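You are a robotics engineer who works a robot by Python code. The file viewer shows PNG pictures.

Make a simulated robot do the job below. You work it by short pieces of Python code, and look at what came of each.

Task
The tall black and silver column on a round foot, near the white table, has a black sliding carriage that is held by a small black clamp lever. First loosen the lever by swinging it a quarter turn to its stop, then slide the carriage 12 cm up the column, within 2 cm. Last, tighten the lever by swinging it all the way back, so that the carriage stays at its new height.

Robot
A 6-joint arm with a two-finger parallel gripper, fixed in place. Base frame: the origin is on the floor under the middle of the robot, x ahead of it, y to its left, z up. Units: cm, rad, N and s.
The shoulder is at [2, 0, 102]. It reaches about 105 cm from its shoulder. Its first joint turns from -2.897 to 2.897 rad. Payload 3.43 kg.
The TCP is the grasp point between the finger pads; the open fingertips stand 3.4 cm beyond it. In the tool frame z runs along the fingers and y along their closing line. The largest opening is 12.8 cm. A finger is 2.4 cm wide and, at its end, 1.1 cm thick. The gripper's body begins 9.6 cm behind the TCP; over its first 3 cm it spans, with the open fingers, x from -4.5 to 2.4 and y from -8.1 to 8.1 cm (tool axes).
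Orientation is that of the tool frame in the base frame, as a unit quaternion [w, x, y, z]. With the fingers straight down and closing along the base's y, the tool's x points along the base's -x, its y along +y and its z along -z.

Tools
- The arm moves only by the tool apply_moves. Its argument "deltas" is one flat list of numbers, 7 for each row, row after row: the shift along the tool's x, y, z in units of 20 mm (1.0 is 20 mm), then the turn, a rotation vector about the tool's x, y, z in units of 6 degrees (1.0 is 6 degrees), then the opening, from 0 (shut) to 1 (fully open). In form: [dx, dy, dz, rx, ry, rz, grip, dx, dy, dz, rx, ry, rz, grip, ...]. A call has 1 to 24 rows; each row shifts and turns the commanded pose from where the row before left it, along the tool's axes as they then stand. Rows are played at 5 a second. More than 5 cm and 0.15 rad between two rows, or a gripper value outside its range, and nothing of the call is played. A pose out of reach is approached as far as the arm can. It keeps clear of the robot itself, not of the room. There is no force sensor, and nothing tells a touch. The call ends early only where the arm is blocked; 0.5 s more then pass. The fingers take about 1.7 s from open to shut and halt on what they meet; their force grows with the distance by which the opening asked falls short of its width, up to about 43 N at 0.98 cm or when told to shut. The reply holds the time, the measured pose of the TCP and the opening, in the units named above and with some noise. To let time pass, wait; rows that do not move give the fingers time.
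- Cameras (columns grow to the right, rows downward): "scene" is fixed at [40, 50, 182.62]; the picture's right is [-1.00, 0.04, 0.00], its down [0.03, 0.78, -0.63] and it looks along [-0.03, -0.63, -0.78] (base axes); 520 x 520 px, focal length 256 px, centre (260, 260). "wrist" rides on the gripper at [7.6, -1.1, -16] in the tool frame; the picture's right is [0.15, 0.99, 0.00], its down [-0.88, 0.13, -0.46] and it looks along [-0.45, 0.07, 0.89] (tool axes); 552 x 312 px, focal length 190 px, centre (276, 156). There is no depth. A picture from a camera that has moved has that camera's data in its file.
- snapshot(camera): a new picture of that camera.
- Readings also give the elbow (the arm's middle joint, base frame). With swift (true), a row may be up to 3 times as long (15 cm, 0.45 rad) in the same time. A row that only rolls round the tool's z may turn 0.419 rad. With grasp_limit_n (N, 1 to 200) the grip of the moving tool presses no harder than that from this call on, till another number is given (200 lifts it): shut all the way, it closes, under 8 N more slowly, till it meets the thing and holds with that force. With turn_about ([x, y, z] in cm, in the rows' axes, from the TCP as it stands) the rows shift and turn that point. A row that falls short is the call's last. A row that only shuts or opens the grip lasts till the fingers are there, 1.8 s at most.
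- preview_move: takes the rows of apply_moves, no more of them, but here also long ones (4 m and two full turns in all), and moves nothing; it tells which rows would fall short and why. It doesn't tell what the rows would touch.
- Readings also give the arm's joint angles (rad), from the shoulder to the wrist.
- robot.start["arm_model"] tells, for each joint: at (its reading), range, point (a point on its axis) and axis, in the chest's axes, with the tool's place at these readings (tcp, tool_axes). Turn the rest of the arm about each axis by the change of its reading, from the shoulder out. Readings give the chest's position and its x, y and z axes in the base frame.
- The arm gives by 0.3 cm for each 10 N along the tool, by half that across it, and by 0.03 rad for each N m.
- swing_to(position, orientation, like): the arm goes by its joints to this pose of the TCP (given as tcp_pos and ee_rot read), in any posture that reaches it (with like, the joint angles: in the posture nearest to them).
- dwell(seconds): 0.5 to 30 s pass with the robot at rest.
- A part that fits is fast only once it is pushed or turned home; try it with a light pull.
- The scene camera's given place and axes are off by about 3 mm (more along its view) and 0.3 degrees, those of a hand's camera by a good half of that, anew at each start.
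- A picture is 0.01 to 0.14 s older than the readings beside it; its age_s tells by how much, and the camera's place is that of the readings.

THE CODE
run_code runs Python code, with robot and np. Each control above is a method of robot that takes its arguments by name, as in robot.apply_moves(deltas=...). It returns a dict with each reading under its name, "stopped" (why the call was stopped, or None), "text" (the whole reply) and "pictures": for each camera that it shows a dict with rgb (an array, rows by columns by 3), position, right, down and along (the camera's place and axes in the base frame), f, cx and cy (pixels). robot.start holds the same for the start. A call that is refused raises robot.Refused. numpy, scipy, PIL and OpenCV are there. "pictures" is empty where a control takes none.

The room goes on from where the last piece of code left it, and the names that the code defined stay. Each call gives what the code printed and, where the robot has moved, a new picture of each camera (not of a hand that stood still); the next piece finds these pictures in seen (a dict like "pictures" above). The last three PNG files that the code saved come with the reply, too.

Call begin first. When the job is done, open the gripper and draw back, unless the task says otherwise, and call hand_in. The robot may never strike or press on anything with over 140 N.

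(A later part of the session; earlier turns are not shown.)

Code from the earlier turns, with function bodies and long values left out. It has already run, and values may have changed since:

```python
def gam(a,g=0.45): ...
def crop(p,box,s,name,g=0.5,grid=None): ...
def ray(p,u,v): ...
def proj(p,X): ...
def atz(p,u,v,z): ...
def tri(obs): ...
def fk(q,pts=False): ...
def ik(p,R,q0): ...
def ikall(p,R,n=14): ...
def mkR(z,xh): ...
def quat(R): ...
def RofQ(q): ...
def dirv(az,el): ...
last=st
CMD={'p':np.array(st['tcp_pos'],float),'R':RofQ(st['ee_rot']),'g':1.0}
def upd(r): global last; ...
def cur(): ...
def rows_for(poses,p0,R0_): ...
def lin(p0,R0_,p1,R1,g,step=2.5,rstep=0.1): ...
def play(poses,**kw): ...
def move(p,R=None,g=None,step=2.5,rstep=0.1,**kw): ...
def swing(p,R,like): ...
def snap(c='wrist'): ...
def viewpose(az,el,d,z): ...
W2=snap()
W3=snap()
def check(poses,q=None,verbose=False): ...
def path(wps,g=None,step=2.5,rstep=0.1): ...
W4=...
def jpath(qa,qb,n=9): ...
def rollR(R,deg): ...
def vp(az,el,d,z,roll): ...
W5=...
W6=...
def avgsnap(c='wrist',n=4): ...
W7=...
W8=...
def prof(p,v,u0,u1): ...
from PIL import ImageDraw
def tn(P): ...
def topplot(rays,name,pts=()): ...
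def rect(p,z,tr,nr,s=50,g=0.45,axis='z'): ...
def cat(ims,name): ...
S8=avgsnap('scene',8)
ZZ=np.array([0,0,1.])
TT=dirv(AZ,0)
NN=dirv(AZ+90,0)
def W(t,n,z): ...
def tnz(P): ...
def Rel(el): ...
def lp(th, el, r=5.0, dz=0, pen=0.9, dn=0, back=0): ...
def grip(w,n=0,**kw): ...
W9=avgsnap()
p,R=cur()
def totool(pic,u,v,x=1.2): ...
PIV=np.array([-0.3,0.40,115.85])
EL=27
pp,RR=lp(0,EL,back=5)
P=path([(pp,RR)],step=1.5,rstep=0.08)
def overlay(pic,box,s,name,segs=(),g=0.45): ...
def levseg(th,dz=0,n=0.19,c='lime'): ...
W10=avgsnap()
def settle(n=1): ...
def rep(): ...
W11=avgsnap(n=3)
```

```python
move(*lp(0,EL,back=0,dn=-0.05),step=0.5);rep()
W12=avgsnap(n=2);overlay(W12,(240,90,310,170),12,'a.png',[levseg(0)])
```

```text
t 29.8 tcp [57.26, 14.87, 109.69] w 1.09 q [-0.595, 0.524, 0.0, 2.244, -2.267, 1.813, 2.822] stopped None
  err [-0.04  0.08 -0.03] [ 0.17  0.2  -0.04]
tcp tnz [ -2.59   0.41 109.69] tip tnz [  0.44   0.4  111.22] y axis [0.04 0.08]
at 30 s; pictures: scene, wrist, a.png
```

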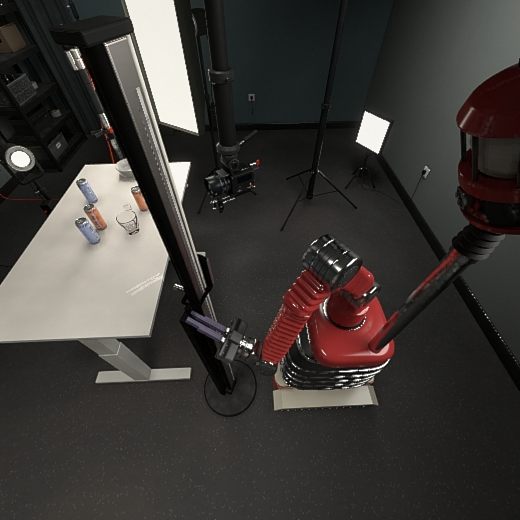

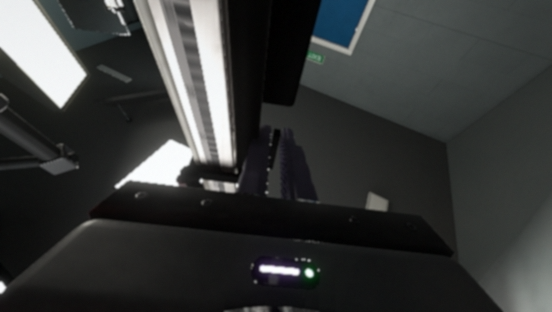

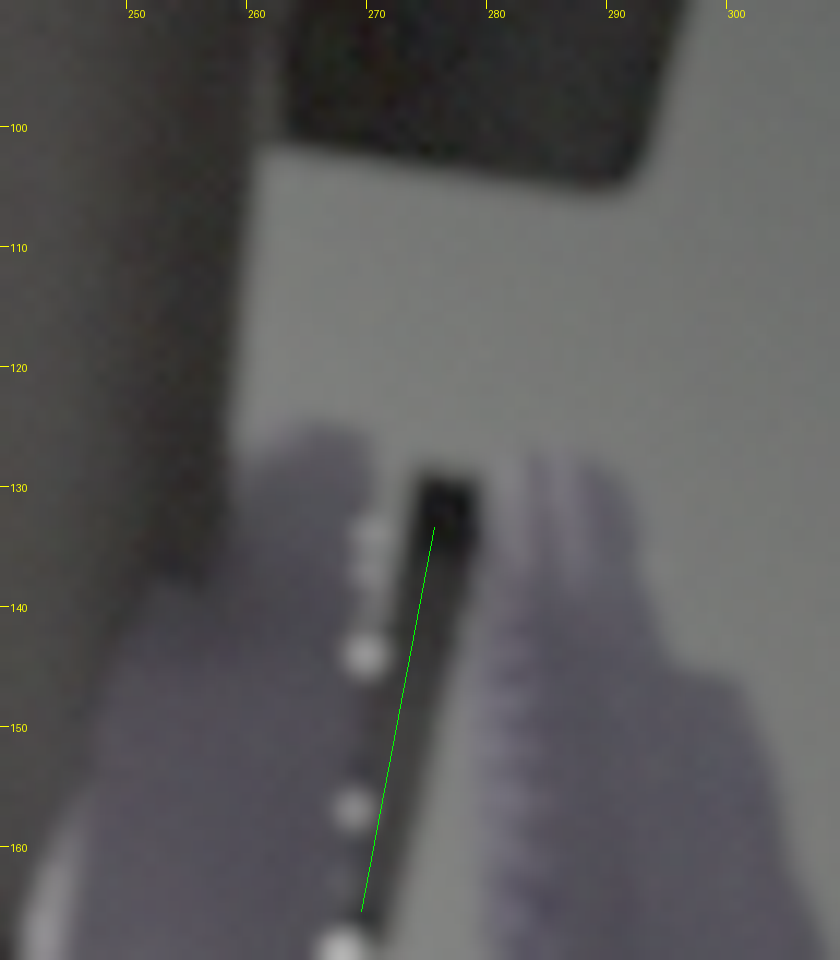

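```python
X,res=tri([(W10,276.2,118.8),(W11,276.2,126.2),(W12,276.7,132.2),(W8,278.3,109.5),(W5,302,109),(W7,277,109.5),(W6,283,106)]);print(tnz(X),res)
DN=0.03
move(*lp(0,EL,dn=DN,pen=1.1),step=0.5);rep()
grip(0,3,grasp_limit_n=10);rep()
Wg=avgsnap(n=2);Sg=avgsnap('scene',4)
for th in (3,6,9):
    move(*lp(th,EL-th,dn=DN,pen=1.1),step=0.3,rstep=0.03);rep()
Wh=avgsnap(n=2);Sh=avgsnap('scene',4)
cat([overlay(Wg,(250,90,305,170),10,'a.png',[levseg(0)]),overlay(Wh,(250,90,305,170),10,'a.png',[levseg(0,c='red'),levseg(9)])],'a.png')
cat([crop(Sg,(170,280,220,340),12,'b.png',0.35,5),crop(Sh,(170,280,220,340),12,'b.png',0.35,5)],'b.png')
```

```text
[ -0.21   0.15 109.88] [array([-0.3,  0.2]), array([0.4, 0.7]), array([-1.3,  0.4]), array([-0.4,  0.5]), array([0.1, 0. ]), array([ 0.1, -0.6]), array([ 1.1, -0.6])]
t 30.3 tcp [57.51, 14.85, 109.76] w 1.11 q [-0.592, 0.522, 0.0, 2.239, -2.271, 1.81, 2.819] stopped None
  err [ 0.02  0.05 -0.05] [0.07 0.22 0.02]
tcp tnz [ -2.36   0.49 109.76] tip tnz [  0.68   0.49 111.29] y axis [-0.02 -0.02]
t 32.3 tcp [57.46, 14.84, 109.72] w 0.79 q [-0.592, 0.522, 0.0, 2.241, -2.272, 1.81, 2.82] stopped None
  err [-0.03  0.04 -0.09] [0.02 0.16 0.2 ]
tcp tnz [ -2.4    0.46 109.72] tip tnz [  0.64   0.47 111.26] y axis [-0.2  -0.04]
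t 33.1 tcp [57.47, 14.76, 109.96] w 0.8 q [-0.604, 0.487, 0.0, 2.253, -2.248, 1.752, 2.803] stopped None
  err [ 0.27 -0.16  0.04] [-0.09 -0.03  0.14]
tcp tnz [ -2.36   0.39 109.96] tip tnz [  0.75   0.4  111.35] y axis [-0.14 -0.07]
t 33.8 tcp [57.28, 14.83, 110.07] w 0.78 q [-0.616, 0.45, 0.0, 2.264, -2.22, 1.691, 2.78] stopped None
  err [ 0.36 -0.2   0.02] [ 0.03 -0.04 -0.06]
tcp tnz [ -2.56   0.38 110.07] tip tnz [  0.61   0.37 111.29] y axis [0.06 0.04]
t 34.5 tcp [57.15, 14.84, 110.18] w 0.82 q [-0.627, 0.407, 0.0, 2.278, -2.201, 1.625, 2.758] stopped None
  err [ 0.51 -0.31 -0.02] [0.07 0.16 0.38]
tcp tnz [ -2.68   0.34 110.18] tip tnz [  0.55   0.36 111.22] y axis [-0.38  0.  ]
at 35 s; pictures: scene, wrist, a.png, b.png
```

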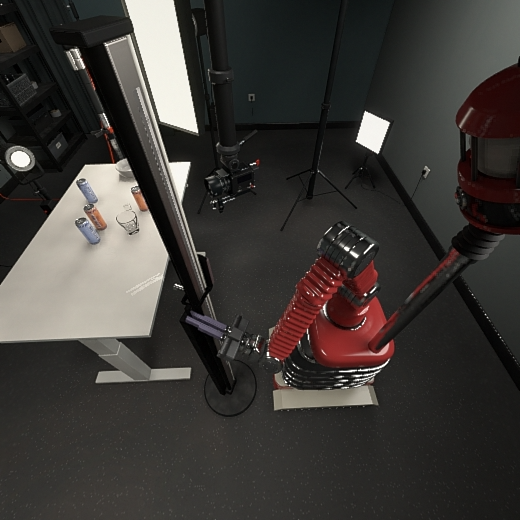

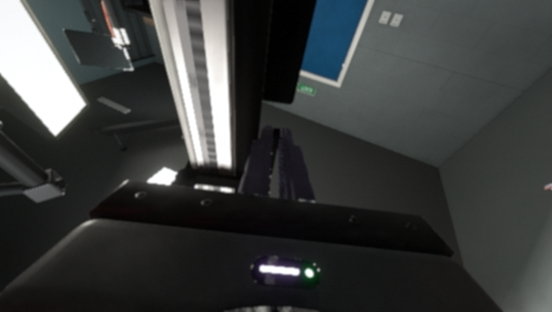

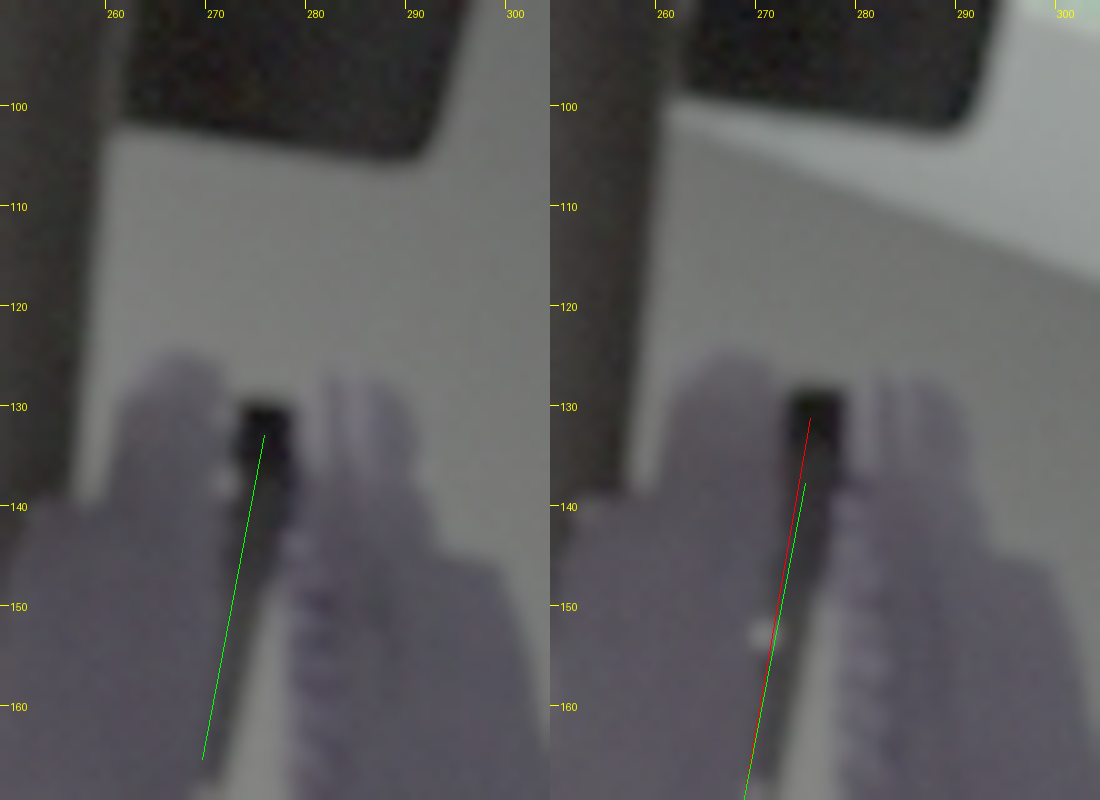

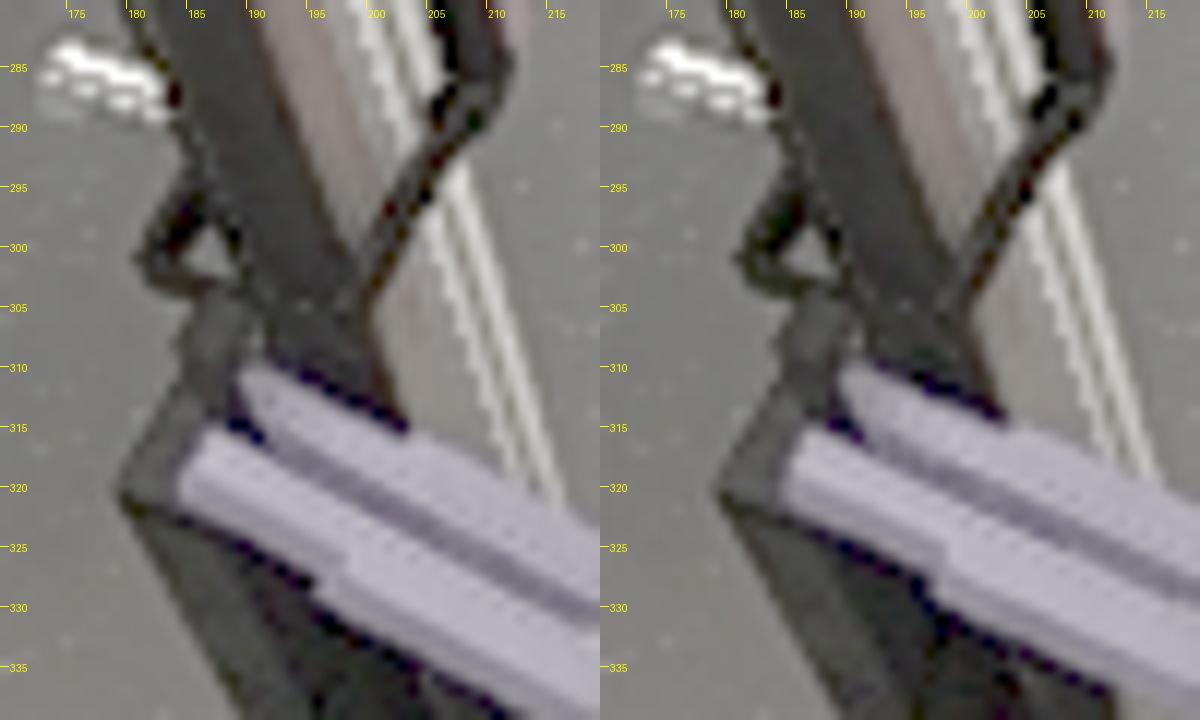

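```python
move(*lp(0,EL-6,dn=DN,pen=1.1),step=0.3,rstep=0.03);rep()
Wg=avgsnap(n=2)
for th in (-3,-6,-9):
    move(*lp(th,EL-6-th*0.7,dn=DN,pen=1.1),step=0.3,rstep=0.03);rep()
Wh=avgsnap(n=2);Sh=avgsnap('scene',4)
cat([overlay(Wg,(250,90,305,170),10,'a.png',[levseg(0)]),overlay(Wh,(250,90,305,170),10,'a.png',[levseg(0,c='red'),levseg(-9)])],'a.png')
cat([crop(Sg,(170,280,220,340),12,'b.png',0.35,5),crop(Sh,(170,280,220,340),12,'b.png',0.35,5)],'b.png')
```

```text
t 35.6 tcp [57.35, 14.84, 110.02] w 0.78 q [-0.614, 0.449, 0.0, 2.264, -2.222, 1.688, 2.78] stopped None
  err [-0.05  0.01 -0.01] [ 0.04  0.06 -0.05]
tcp tnz [ -2.5    0.42 110.02] tip tnz [  0.68   0.41 111.23] y axis [0.05 0.02]
t 36.5 tcp [57.58, 14.78, 110.0] w 0.78 q [-0.602, 0.48, 0.0, 2.251, -2.244, 1.735, 2.798] stopped None
  err [-0.09  0.06  0.05] [ 0.01 -0.11 -0.04]
tcp tnz [ -2.26   0.45 110.  ] tip tnz [  0.86   0.44 111.34] y axis [0.04 0.05]
t 37.4 tcp [57.88, 14.71, 109.92] w 0.78 q [-0.59, 0.506, 0.0, 2.243, -2.269, 1.775, 2.812] stopped None
  err [-0.07  0.1   0.02] [-0.14 -0.18  0.16]
tcp tnz [ -1.96   0.5  109.92] tip tnz [  1.11   0.51 111.38] y axis [-0.16 -0.06]
t 38.0 tcp [58.01, 14.57, 109.85] w 0.78 q [-0.578, 0.534, 0.0, 2.229, -2.286, 1.817, 2.822] stopped None
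  err [-0.21  0.08 -0.01] [-0.02 -0.05  0.09]
tcp tnz [ -1.79   0.42 109.85] tip tnz [  1.23   0.42 111.41] y axis [-0.09 -0.  ]
at 38 s; pictures: scene, wrist, a.png, b.png
```

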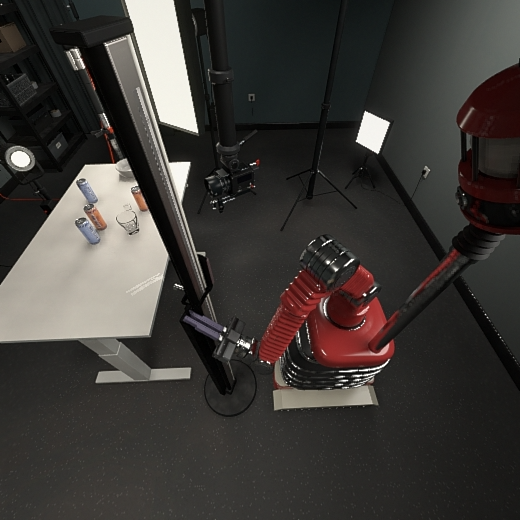

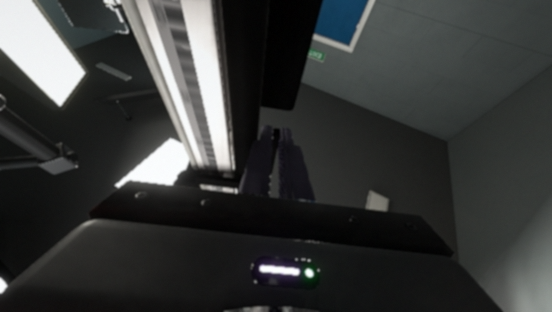

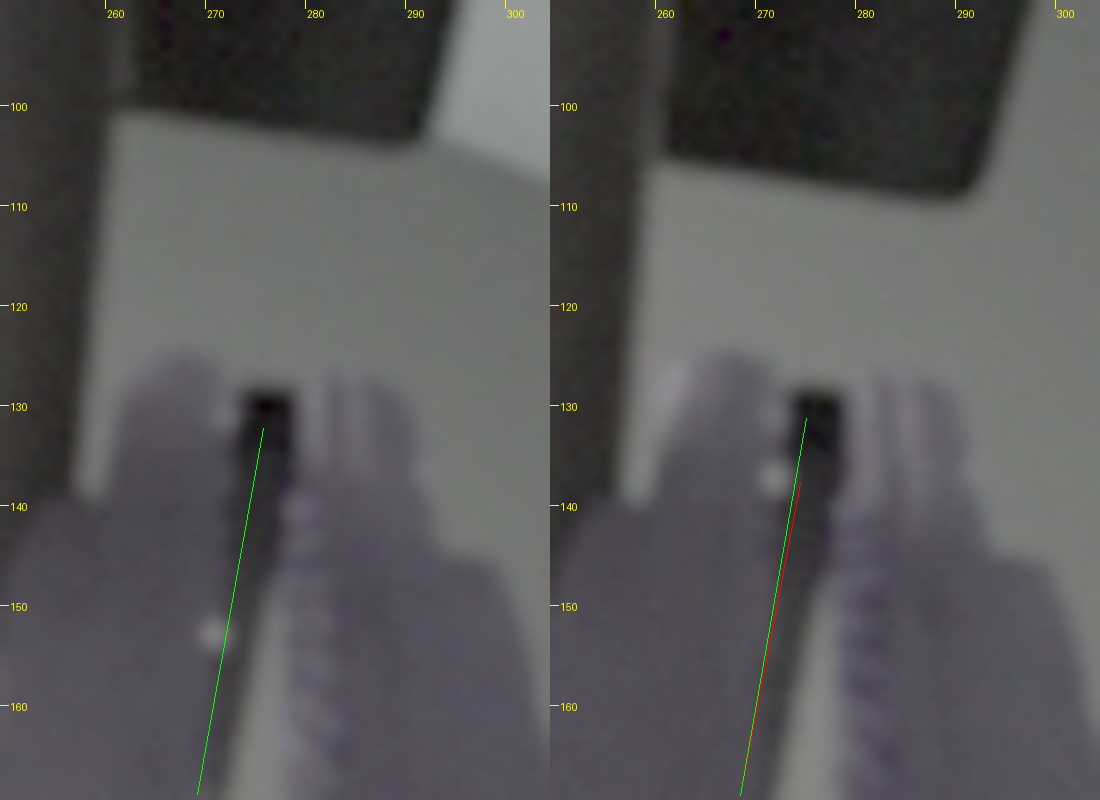

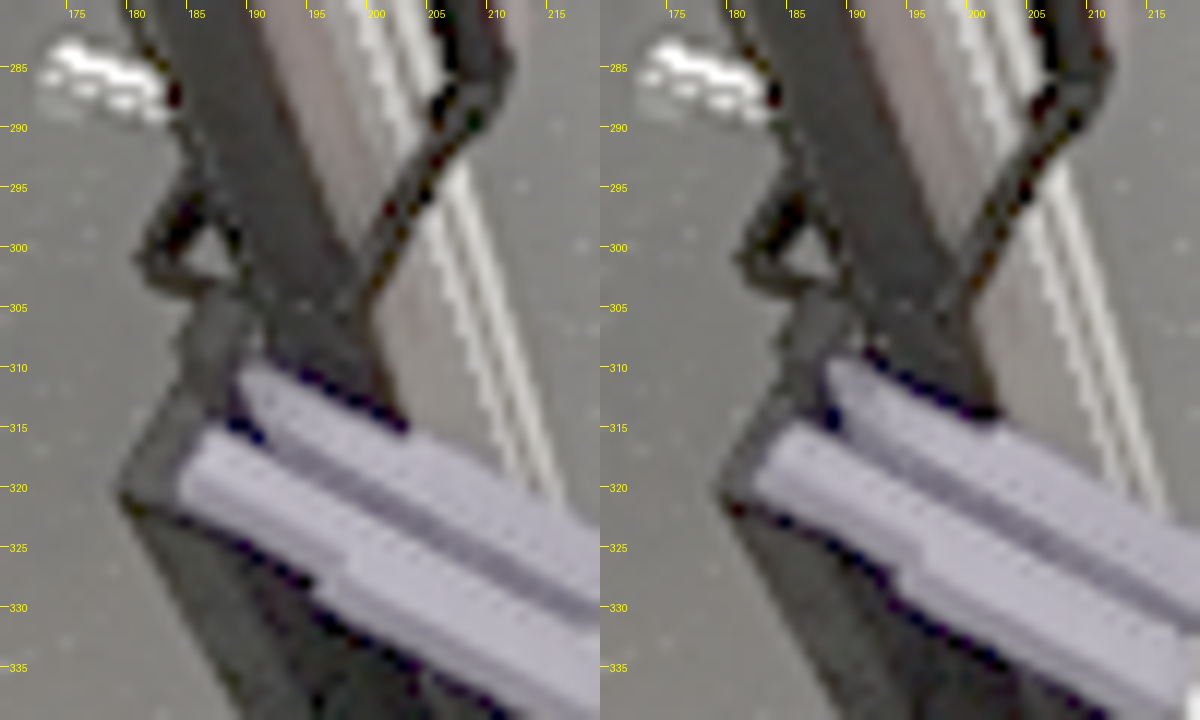

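```python
grip(1.2,2)
move(CMD['p']-3.5*CMD['R'][:,2]+0.1*NN,step=0.7);rep()
grip(0,2,grasp_limit_n=200)
PIV=np.array([-0.25,0.43,115.85])
def Rae(az,el): return rollR(mkR(dirv(az,el),[0,0,1]),180)
def pushpose(phi,az=-31,el=22,r=4.6,dz=0,gap=0):
    a=np.radians(phi);h=0.5+gap
    K=W(PIV[0]+r*np.sin(a)-h*np.cos(a),PIV[1],PIV[2]+dz-r*np.cos(a)-h*np.sin(a))
    R=Rae(az,el);return K-R@np.array([-1.2,-0.25,3.4]),R
q=np.array(last['joint angles'])
for phi in (0,30,60,90):
    p,R=pushpose(phi);q,e=ik(p,R,q);print(phi,tnz(p),q,round(e,2))
p,R=pushpose(5,gap=1.0)
P=path([(p,R)],step=0.7,rstep=0.04)
if check(P)<0.1: play(P);rep()
W13=avgsnap(n=2);overlay(W13,(240,90,310,170),12,'a.png',[levseg(0,c='red'),levseg(-9)])
```

```text
t 39.1 tcp [58.15, 14.6, 109.91] w 1.14 q [-0.581, 0.536, 0.0, 2.222, -2.281, 1.815, 2.82] stopped None
  err [-0.07  0.11  0.05] [ 0.09 -0.17 -0.13]
t 40.7 tcp [55.33, 15.81, 108.2] w 1.17 q [-0.639, 0.557, 0.0, 2.265, -2.22, 1.869, 2.855] stopped None
  err [-0.06  0.03 -0.05] [-0.   -0.15 -0.07]
tcp tnz [ -4.74   0.54 108.2 ] tip tnz [ -1.72   0.53 109.77] y axis [0.07 0.05]
t 42.3 tcp [55.43, 15.84, 108.26] w 0.0 q [-0.637, 0.555, 0.0, 2.265, -2.222, 1.869, 2.855] stopped None
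  err [0.04 0.06 0.01] [-0.   -0.15 -0.07]
0 [ -3.39   1.08 108.86] [-0.67  0.54  0.    2.16 -2.05  1.77  2.72] 0.0
30 [ -1.02   1.08 109.23] [-0.63  0.54  0.    2.13 -2.09  1.74  2.71] 0.0
60 [  0.85   1.08 110.73] [-0.59  0.53  0.    2.1  -2.13  1.7   2.67] 0.0
90 [  1.71   1.08 112.96] [-0.58  0.49  0.    2.08 -2.15  1.67  2.63] 0.0
worst 0.0 maxdq 0.04 qend [-0.68  0.53  0.    2.17 -2.04  1.78  2.72]
t 43.7 tcp [56.34, 16.1, 108.89] w 0.0 q [-0.686, 0.536, 0.0, 2.168, -2.035, 1.782, 2.728] stopped None
  err [0.1  0.08 0.14] [ 0.37 -0.19 -0.33]
tcp tnz [ -3.91   1.19 108.89] tip tnz [ -0.8    0.7  110.16] y axis [8.8  0.41]
at 44 s; pictures: scene, wrist, a.png
```

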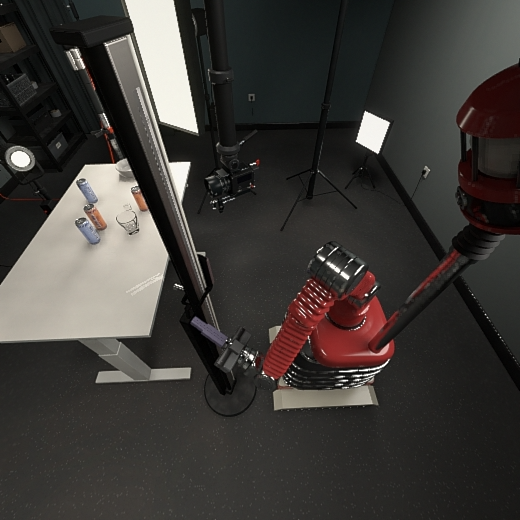

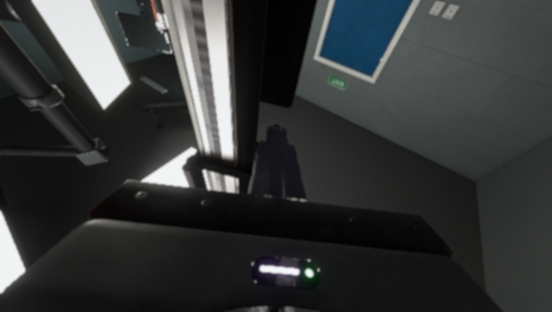

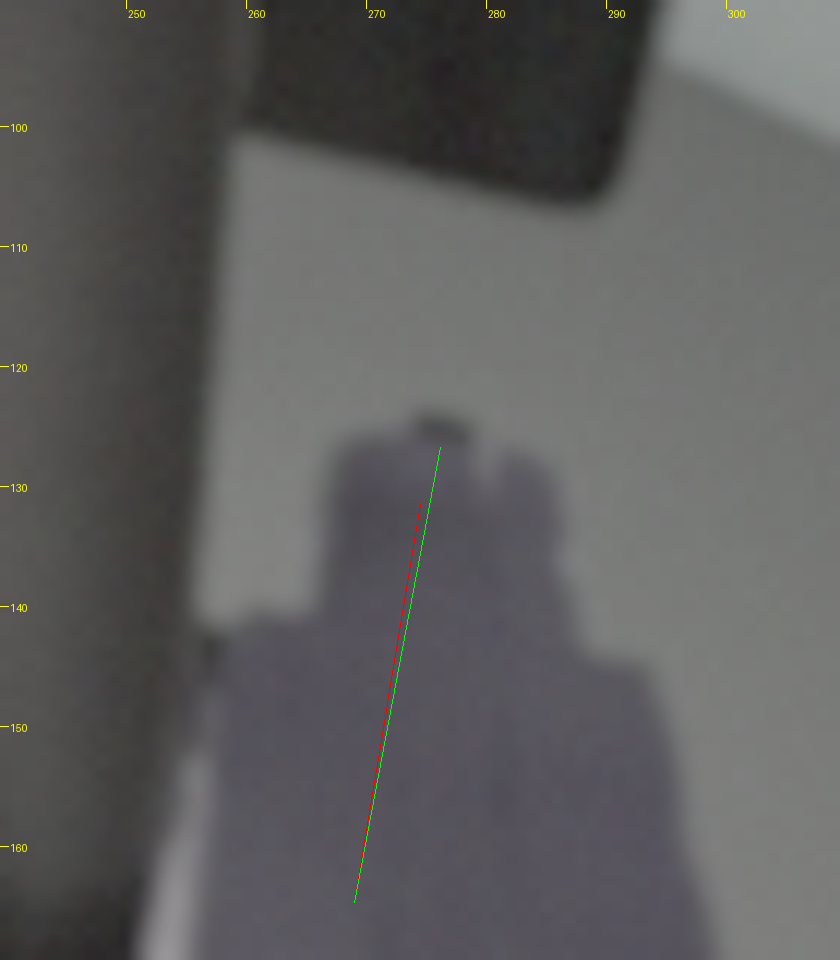

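```python
def lag():
    p,R=cur();d=p-CMD['p'];print('   lag tnz',np.array([d@TT,d@NN,d[2]]))
def pusharc(a,b,st_=3,**k):
    n=int(np.ceil(abs(b-a)/st_))
    play([(*pushpose(x,**k),0) for x in np.linspace(a,b,n+1)[1:]]);lag()
move(*pushpose(5),step=0.3);lag()
ims=[]
for a,b in ((5,20),(20,40),(40,60)):
    pusharc(a,b)
    s=avgsnap('scene',3);ims.append(overlay(s,(165,280,215,335),9,'b.png',[levseg(-b,n=0.3)],0.35))
    p,_=cur()
    if np.linalg.norm(p-CMD['p'])>0.6: break
cat(ims,'b.png')
W14=avgsnap(n=2);overlay(W14,(240,90,310,170),12,'a.png',[levseg(-60)])
```

```text
t 44.9 tcp [57.15, 15.67, 108.87] w 0.0 q [-0.667, 0.539, 0.0, 2.155, -2.054, 1.77, 2.723] stopped None
  err [-0.01  0.03  0.03] [ 0.31 -0.28 -0.2 ]
   lag tnz [-0.02  0.03  0.03]
t 46.4 tcp [58.44, 15.27, 109.07] w 0.0 q [-0.642, 0.546, 0.0, 2.136, -2.077, 1.756, 2.717] stopped None
  err [0.18 0.09 0.1 ] [ 0.26 -0.33 -0.02]
   lag tnz [0.13 0.15 0.1 ]
t 48.0 tcp [59.65, 14.66, 109.72] w 0.0 q [-0.618, 0.543, 0.0, 2.114, -2.101, 1.733, 2.702] stopped None
  err [0.03 0.05 0.1 ] [ 0.34 -0.19 -0.18]
   lag tnz [0.01 0.05 0.1 ]
t 49.7 tcp [60.74, 14.13, 110.8] w 0.0 q [-0.595, 0.527, 0.0, 2.096, -2.124, 1.705, 2.677] stopped None
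  err [ 0.04 -0.04  0.07] [ 0.34 -0.19 -0.18]
   lag tnz [ 0.06 -0.02  0.07]
at 50 s; pictures: scene, wrist, b.png, a.png
```

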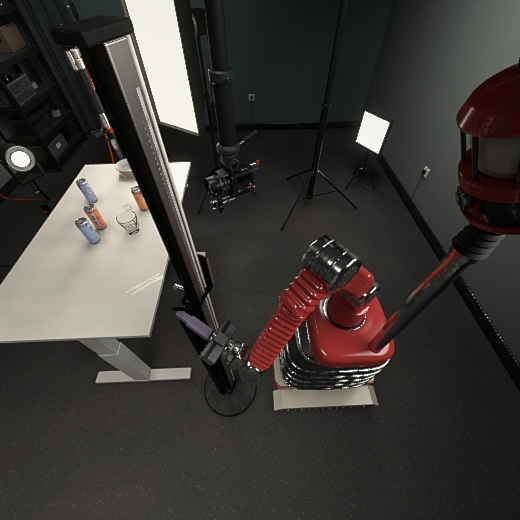

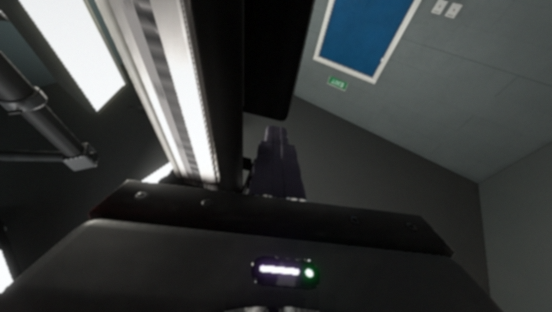

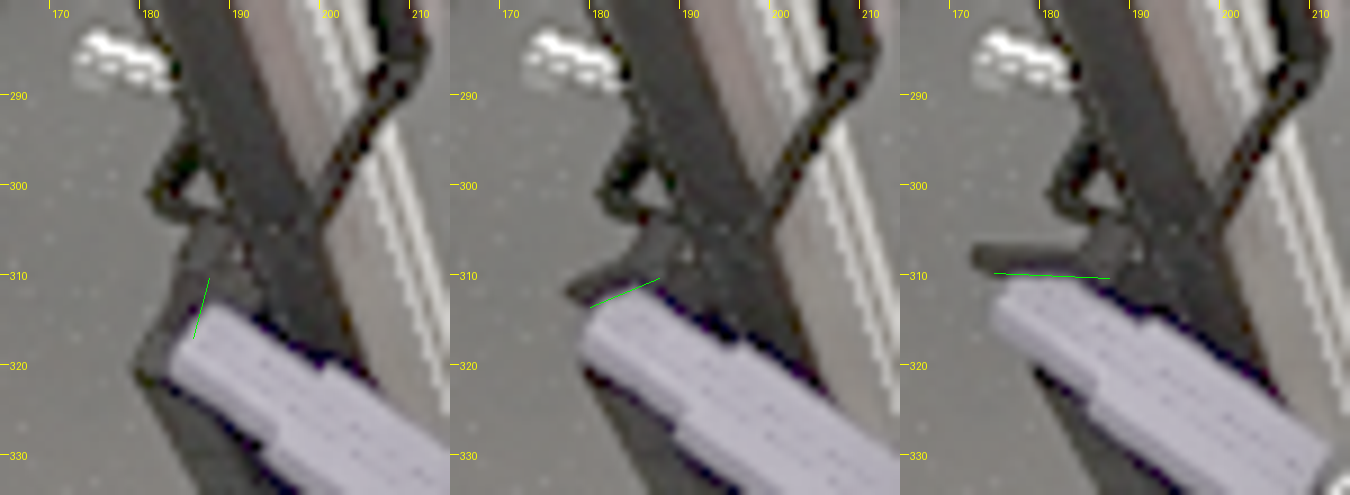

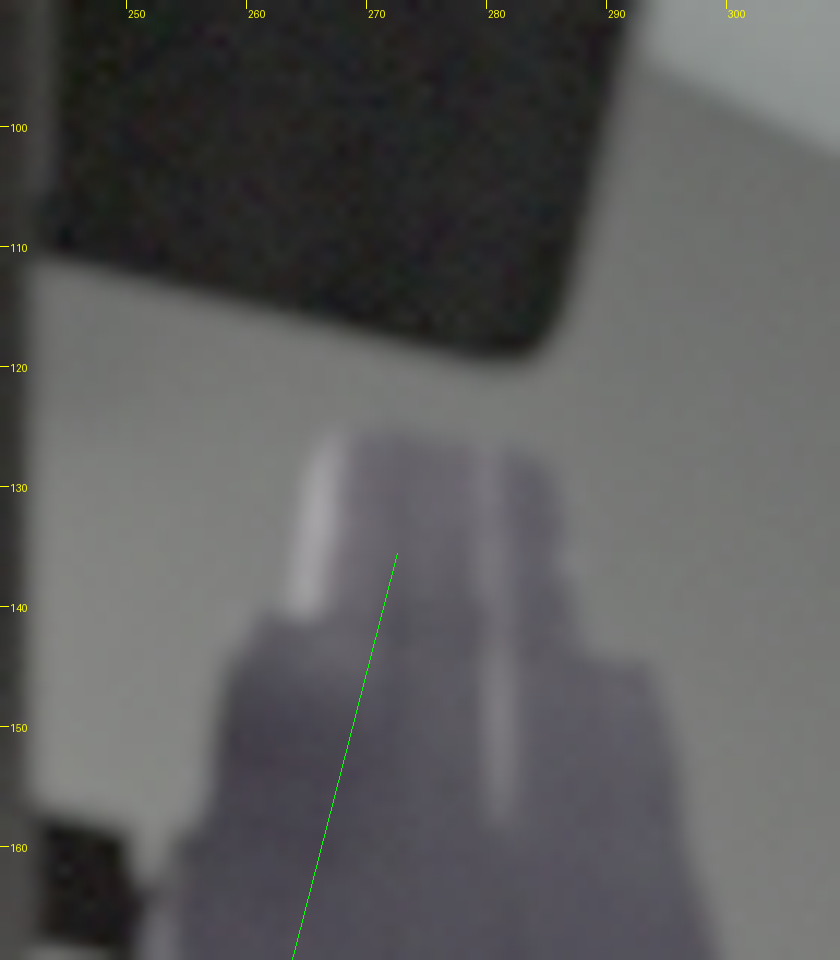

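```python
def pinc(s,box=(170,280,186,293)):
    a=s['rgb'].astype(float).mean(2)[box[1]:box[3],box[0]:box[2]];a=np.clip(a-80,0,None)
    v,u=np.mgrid[box[1]:box[3],box[0]:box[2]];return np.array([(a*u).sum(),(a*v).sum()])/a.sum()
print('pin0',pinc(S8))
ims=[]
for a,b in ((60,75),(75,82),(82,87),(87,91)):
    pusharc(a,b,2)
    s=avgsnap('scene',3);print(b,'pin',pinc(s)-pinc(S8));ims.append(overlay(s,(165,278,202,322),9,'b.png',[levseg(-b,n=0.3)],0.35))
    p,_=cur()
    if np.linalg.norm(p-CMD['p'])>0.35 or np.abs(pinc(s)-pinc(S8)).max()>0.5: break
cat(ims,'b.png')
```

```text
pin0 [178.22 285.66]
t 51.8 tcp [61.3, 13.96, 111.83] w 0.0 q [-0.585, 0.508, 0.0, 2.087, -2.136, 1.684, 2.656] stopped None
  err [0.07 0.01 0.04] [ 0.27 -0.07 -0.1 ]
   lag tnz [0.06 0.04 0.04]
75 pin [-0.  0.]
t 53.0 tcp [61.32, 13.93, 112.21] w 0.0 q [-0.583, 0.501, 0.0, 2.08, -2.136, 1.677, 2.646] stopped None
  err [-0.07  0.05 -0.12] [ 0.45 -0.15 -0.27]
   lag tnz [-0.08  0.02 -0.12]
82 pin [0. 0.]
t 53.9 tcp [61.66, 13.83, 112.65] w 0.0 q [-0.579, 0.492, 0.0, 2.082, -2.142, 1.67, 2.639] stopped None
  err [ 0.19 -0.02 -0.07] [ 0.33 -0.09 -0.01]
   lag tnz [ 0.19  0.05 -0.07]
87 pin [ 0.06 -0.  ]
t 54.5 tcp [61.56, 13.82, 112.88] w 0.0 q [-0.581, 0.489, 0.0, 2.08, -2.14, 1.667, 2.634] stopped None
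  err [ 0.06 -0.02 -0.16] [ 0.38 -0.03 -0.19]
   lag tnz [ 0.06  0.01 -0.16]
91 pin [ 0.07 -0.  ]
at 54 s; pictures: scene, wrist, b.png
```

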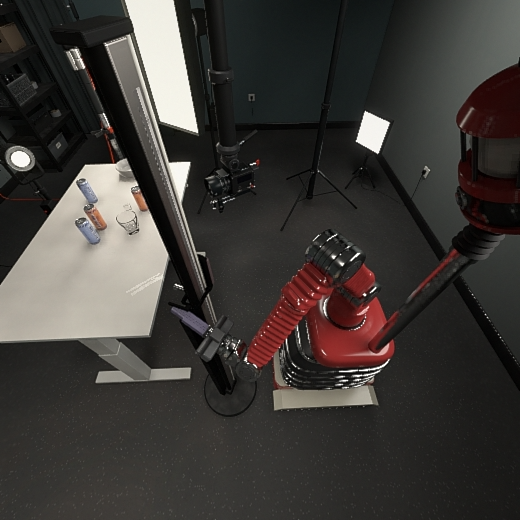

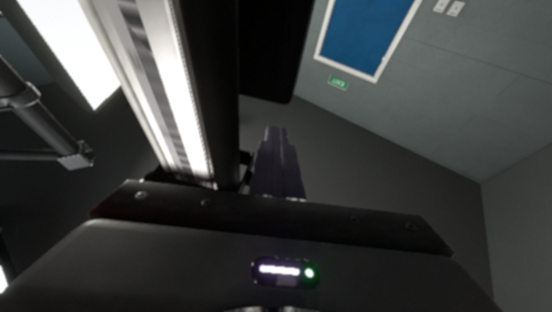

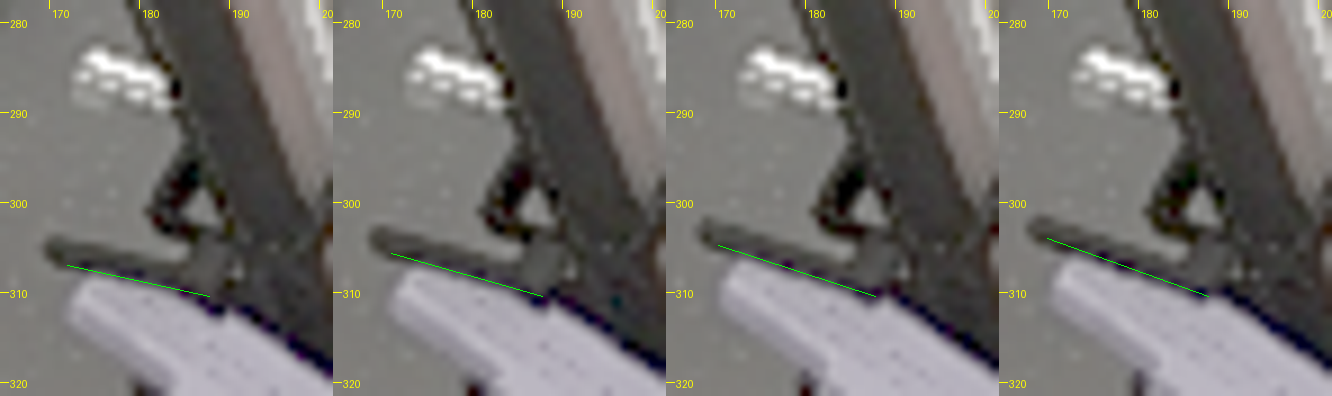

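```python
ims=[]
for a,b in ((91,94),(94,97),(97,100),(100,103)):
    pusharc(a,b,1.5)
    s=avgsnap('scene',3);print(b,'pin',pinc(s)-pinc(S8));ims.append(overlay(s,(165,278,202,322),9,'b.png',[levseg(-90,n=0.3)],0.35))
    p,_=cur()
    if np.linalg.norm(p-CMD['p'])>0.35 or np.abs(pinc(s)-pinc(S8)).max()>0.4: break
cat(ims,'b.png')
```

```text
t 55.2 tcp [61.54, 13.81, 112.91] w 0.0 q [-0.581, 0.482, 0.0, 2.084, -2.138, 1.658, 2.628] stopped None
  err [ 0.02 -0.02 -0.38] [ 0.42  0.48 -0.11]
   lag tnz [ 0.03 -0.01 -0.38]
94 pin [0. 0.]
at 55 s; pictures: scene, wrist, b.png
```

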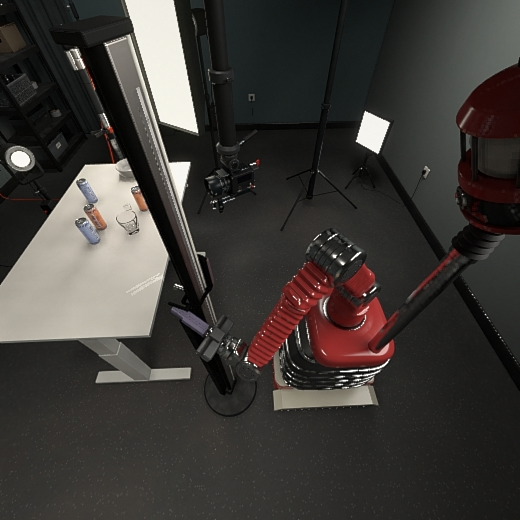

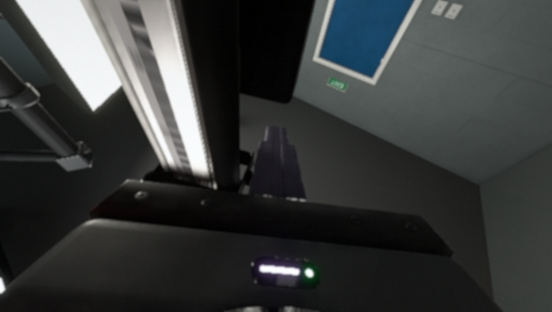

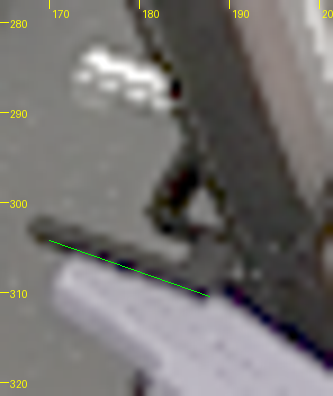

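```python
pusharc(94,82,2)
upd(robot.dwell(seconds=2.0))
s=avgsnap('scene',3);print('pin',pinc(s)-pinc(S8));i1=overlay(s,(165,278,202,322),12,'b.png',[levseg(-90,n=0.3)],0.35)
```

```text
t 56.9 tcp [61.42, 13.91, 112.43] w 0.0 q [-0.581, 0.501, 0.0, 2.082, -2.143, 1.681, 2.644] stopped None
  err [0.03 0.03 0.1 ] [-0.05 -0.15  0.09]
   lag tnz [0.02 0.04 0.1 ]
t 58.9 tcp [61.42, 13.91, 112.42] w 0.0 q [-0.581, 0.501, 0.0, 2.082, -2.143, 1.679, 2.642] stopped None
pin [0.01 0.01]
at 59 s; pictures: scene, wrist, b.png
```

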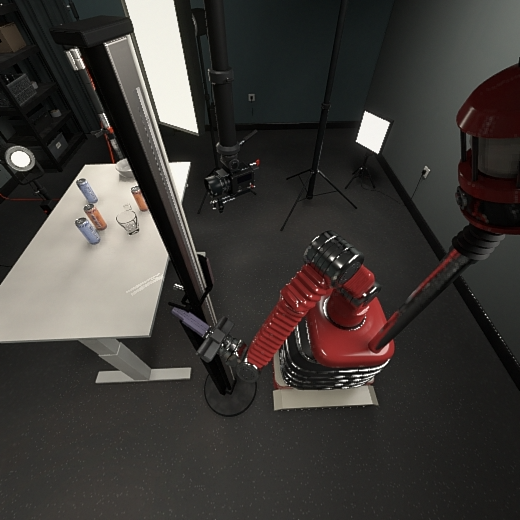

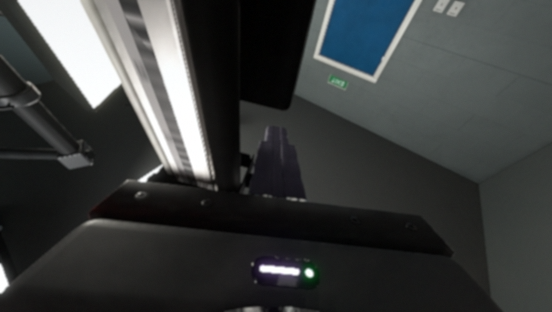

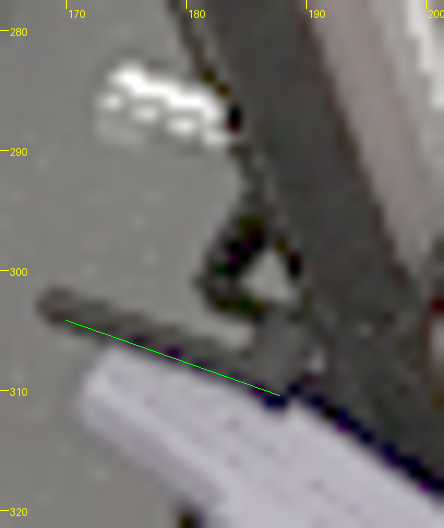

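```python
p0=CMD['p'].copy();R_=CMD['R']
pA=p0-1.0*ZZ+1.5*NN
pB=pA-9*TT+3*NN
C=np.array([61.5,13,115])
P=path([(pA,R_),(pB,R_),vp(-45,-5,14,113,-180),vp(-70,-20,12,117,-180)],step=1.5,rstep=0.08)
print([tnz(P[-1][0])])
if check(P)<0.1:
    play(P);grip(7,1)
    W15=avgsnap();overlay(W15,(230,90,350,180),9,'a.png',[levseg(-90,n=0.19)])
    rect(W15,0.19,(-4,8),(107,121),60,axis='n').save('b.png')
```

```text
[array([ -6.07,   9.15, 117.  ])]
worst 0.0 maxdq 0.12 qend [-0.78  0.62  0.    1.21 -1.11  1.86  1.97]
t 63.9 tcp [57.51, 24.25, 117.05] w 0.0 q [-0.775, 0.625, 0.0, 1.197, -1.103, 1.869, 1.972] stopped None
  err [ 0.11 -0.03  0.05] [ 0.02  0.11 -0.4 ]
t 65.9 tcp [57.55, 24.22, 117.03] w 6.96 q [-0.775, 0.625, 0.0, 1.199, -1.105, 1.869, 1.97] stopped None
  err [ 0.15 -0.06  0.03] [ 0.01  0.21 -0.27]
at 66 s; pictures: scene, wrist, a.png, b.png
```

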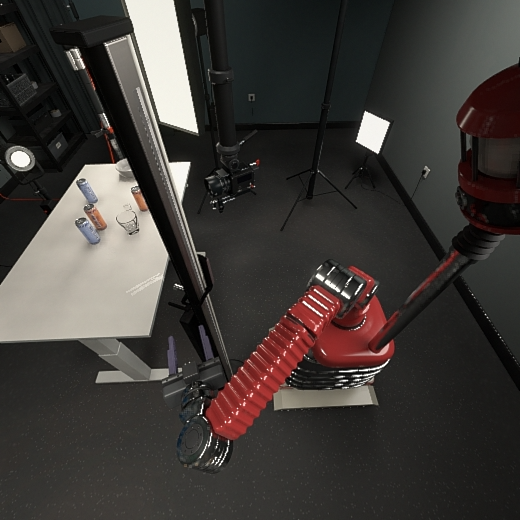

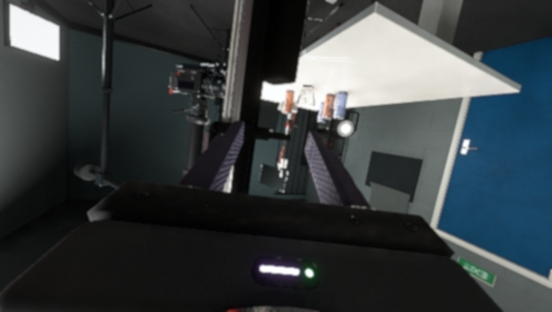

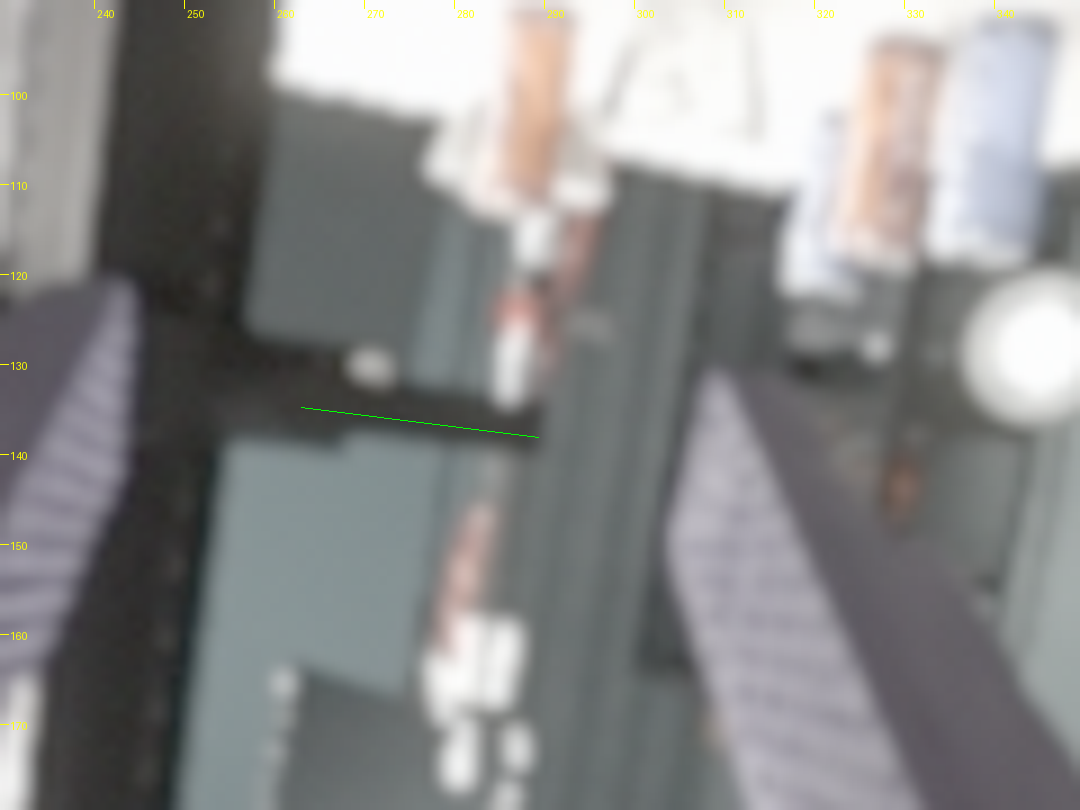

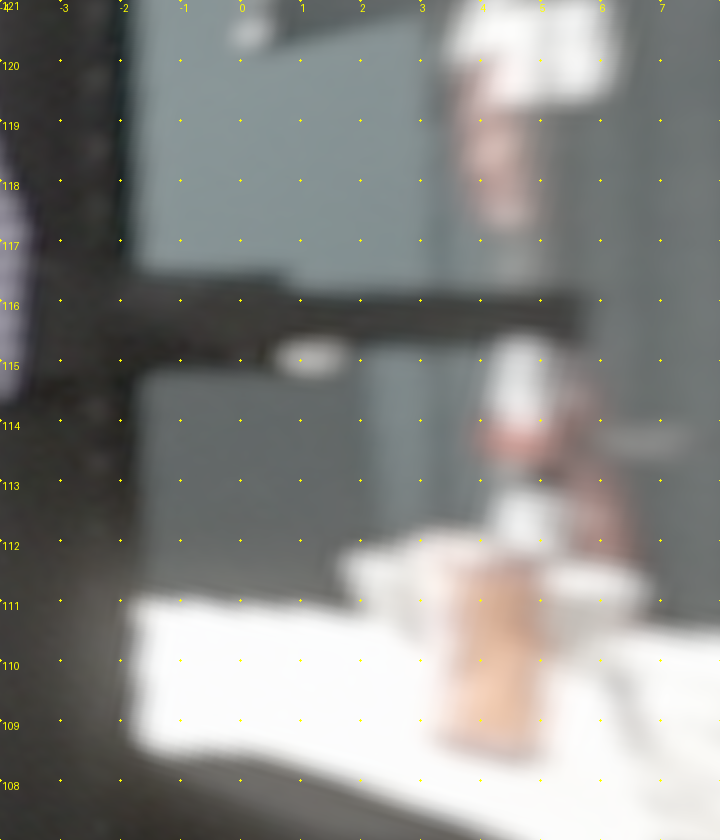

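```python
rays=[(W2,255.7,100,'brown'),(W2,267.3,100,'brown'),(W2,269,100,'black'),
(W3,252.3,80,'gray'),(W3,262,80,'gray'),(W3,265.3,80,'black'),
(W4,284.5,40,'purple'),(W4,299.5,40,'purple'),(W4,282,40,'black'),
(W5,229.5,160,'blue'),(W5,235.5,160,'blue'),(W5,242.5,160,'black'),
(W6,220,160,'orange'),(W6,223,160,'orange'),(W6,230.5,160,'black'),
(W9,194.5,170,'red'),(W9,201,170,'red'),(W9,209,170,'red'),
(S8,209.7,268,'cyan'),(S8,207.5,268,'cyan'),(S8,201.3,268,'cyan'),
(W3,259,135,'lightgray'),(W3,278.5,135,'lightgray'),(W2,277.5,165,'pink'),(W4,283.5,120,'violet'),(W5,249,120,'lightblue')]
topplot(rays,'a.png',[(52.7,5.5,0),(58.95,4.88,0),(58.46,4.77,0)])
cat([rect(W3,-9.3,(-7,6),(113,133),45,axis='n'),rect(W9,-3,(-13,2),(113,133),45,axis='t')],'b.png')
```

```text
at 66 s; pictures: a.png, b.png
```

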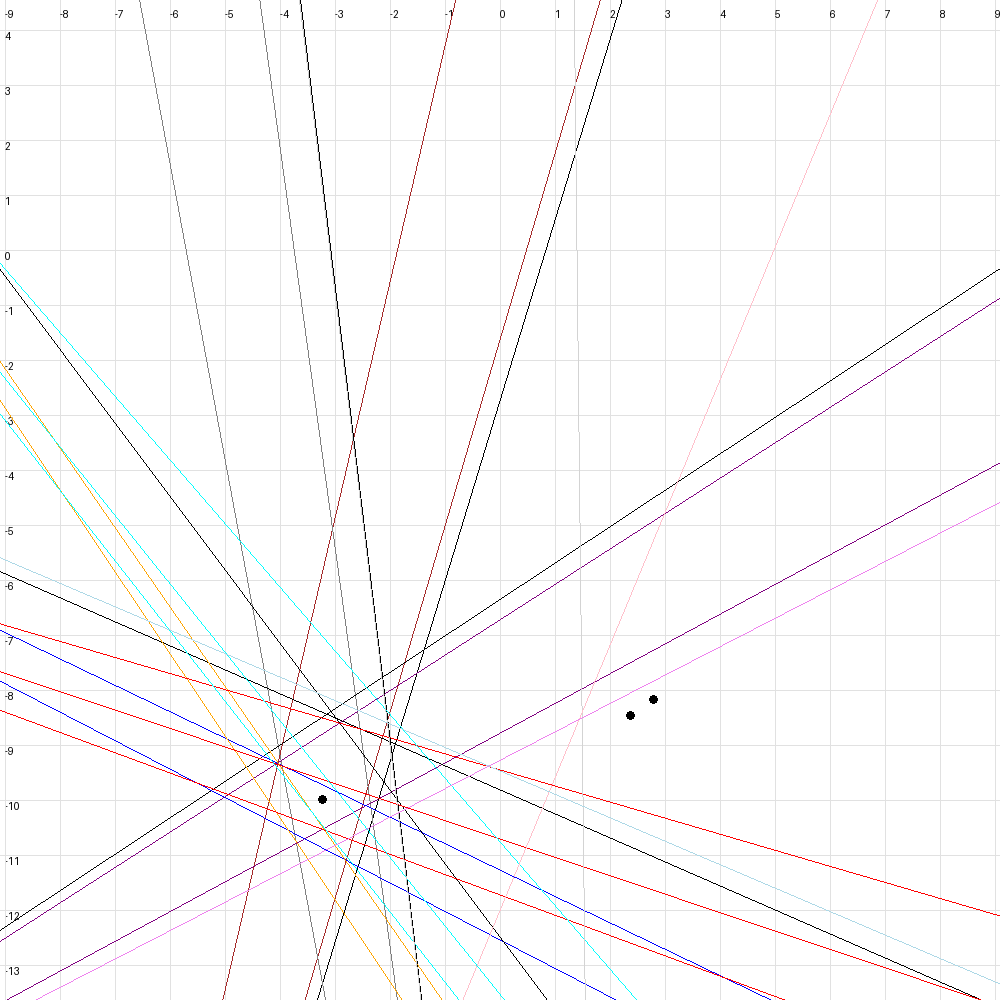

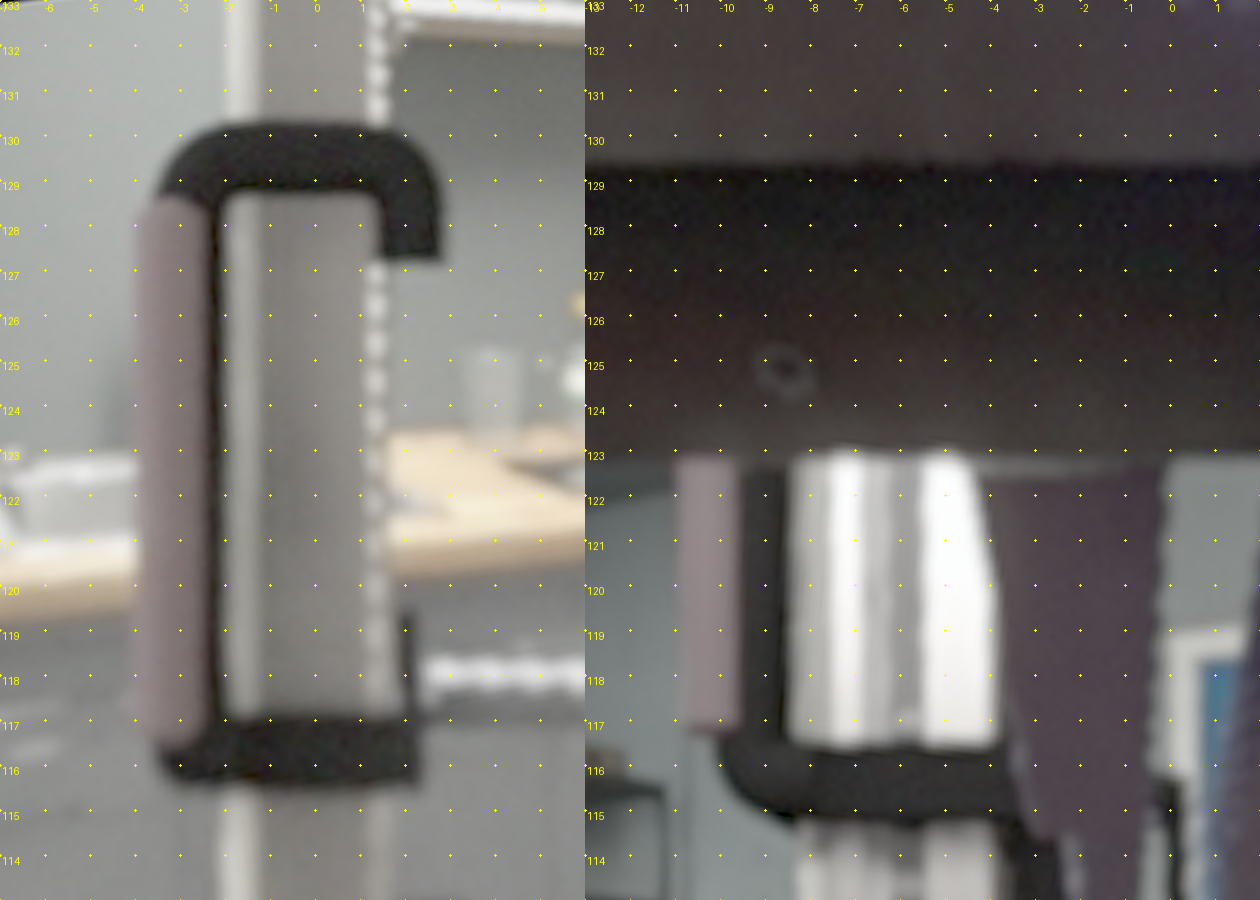

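```python
C=np.array([57.5,9.5,120])
H=W(-3.0,-9.6,121.0)
def hp(back=0,dz=0,az=40,el=-5,side=0,pen=1.15):
    R=Rae(az,el);return H+dz*ZZ+R[:,2]*(pen-3.4-back)+side*R[:,1],R
wps=[vp(-40,-20,18,117,-180),vp(-15,-35,17,120,-180),(np.array([41.3,3.8,122]),Rae(12,-35)),(np.array([43,-2,122]),Rae(35,-25)),hp(7)]
P=path(wps,g=4.0/12.8,step=2,rstep=0.08)
def clear(P):
    m=99
    for p,R,g in P:
        for y in (-1,1):
            for a in (p+R@np.array([0,y*(g*6.4+1.2),3.4]),p+R@np.array([0,y*8.1,-9.6])):
                t,n=tn(a);m=min(m,np.hypot(max(-4-t,0,t-8),max(-11-n,0,n-1.6)))
    print('clear',m);return m
q=ik(*hp(0),[.7,0,0,2.2,1.6,1.6,-2])[0];print(q,ik(*hp(0,12),q))
if check(P)<0.1 and clear(P)>3:
    play(P);W16=avgsnap()
    overlay(W16,(220,70,340,190),8,'a.png',[(H-4*ZZ,H+7*ZZ,'lime')],0.55)
```

```text
[ 0.37 -0.19  0.    2.33  1.78  1.1  -2.17] (array([ 0.37, -0.29,  0.  ,  2.1 ,  1.61,  1.06, -1.8 ]), np.float64(3.510788646144414e-14))
worst 0.0 maxdq 0.48 qend [ 0.58 -0.27  0.    2.38  1.65  1.27 -2.11]
clear 3.9470501327789376
t 71.3 tcp [42.22, 1.03, 122.04] w 3.95 q [0.368, -0.585, 0.0, 2.323, 1.002, 0.81, -1.271] stopped None
  err [0.07 0.13 0.04] [ 0.12 -0.02 -0.09]
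t 73.4 tcp [45.98, -0.15, 121.67] w 3.95 q [0.576, -0.278, 0.0, 2.389, 1.655, 1.262, -2.11] stopped None
  err [-0.02 -0.01 -0.14] [ 0.06  0.02 -0.62]
at 73 s; pictures: scene, wrist, a.png
```

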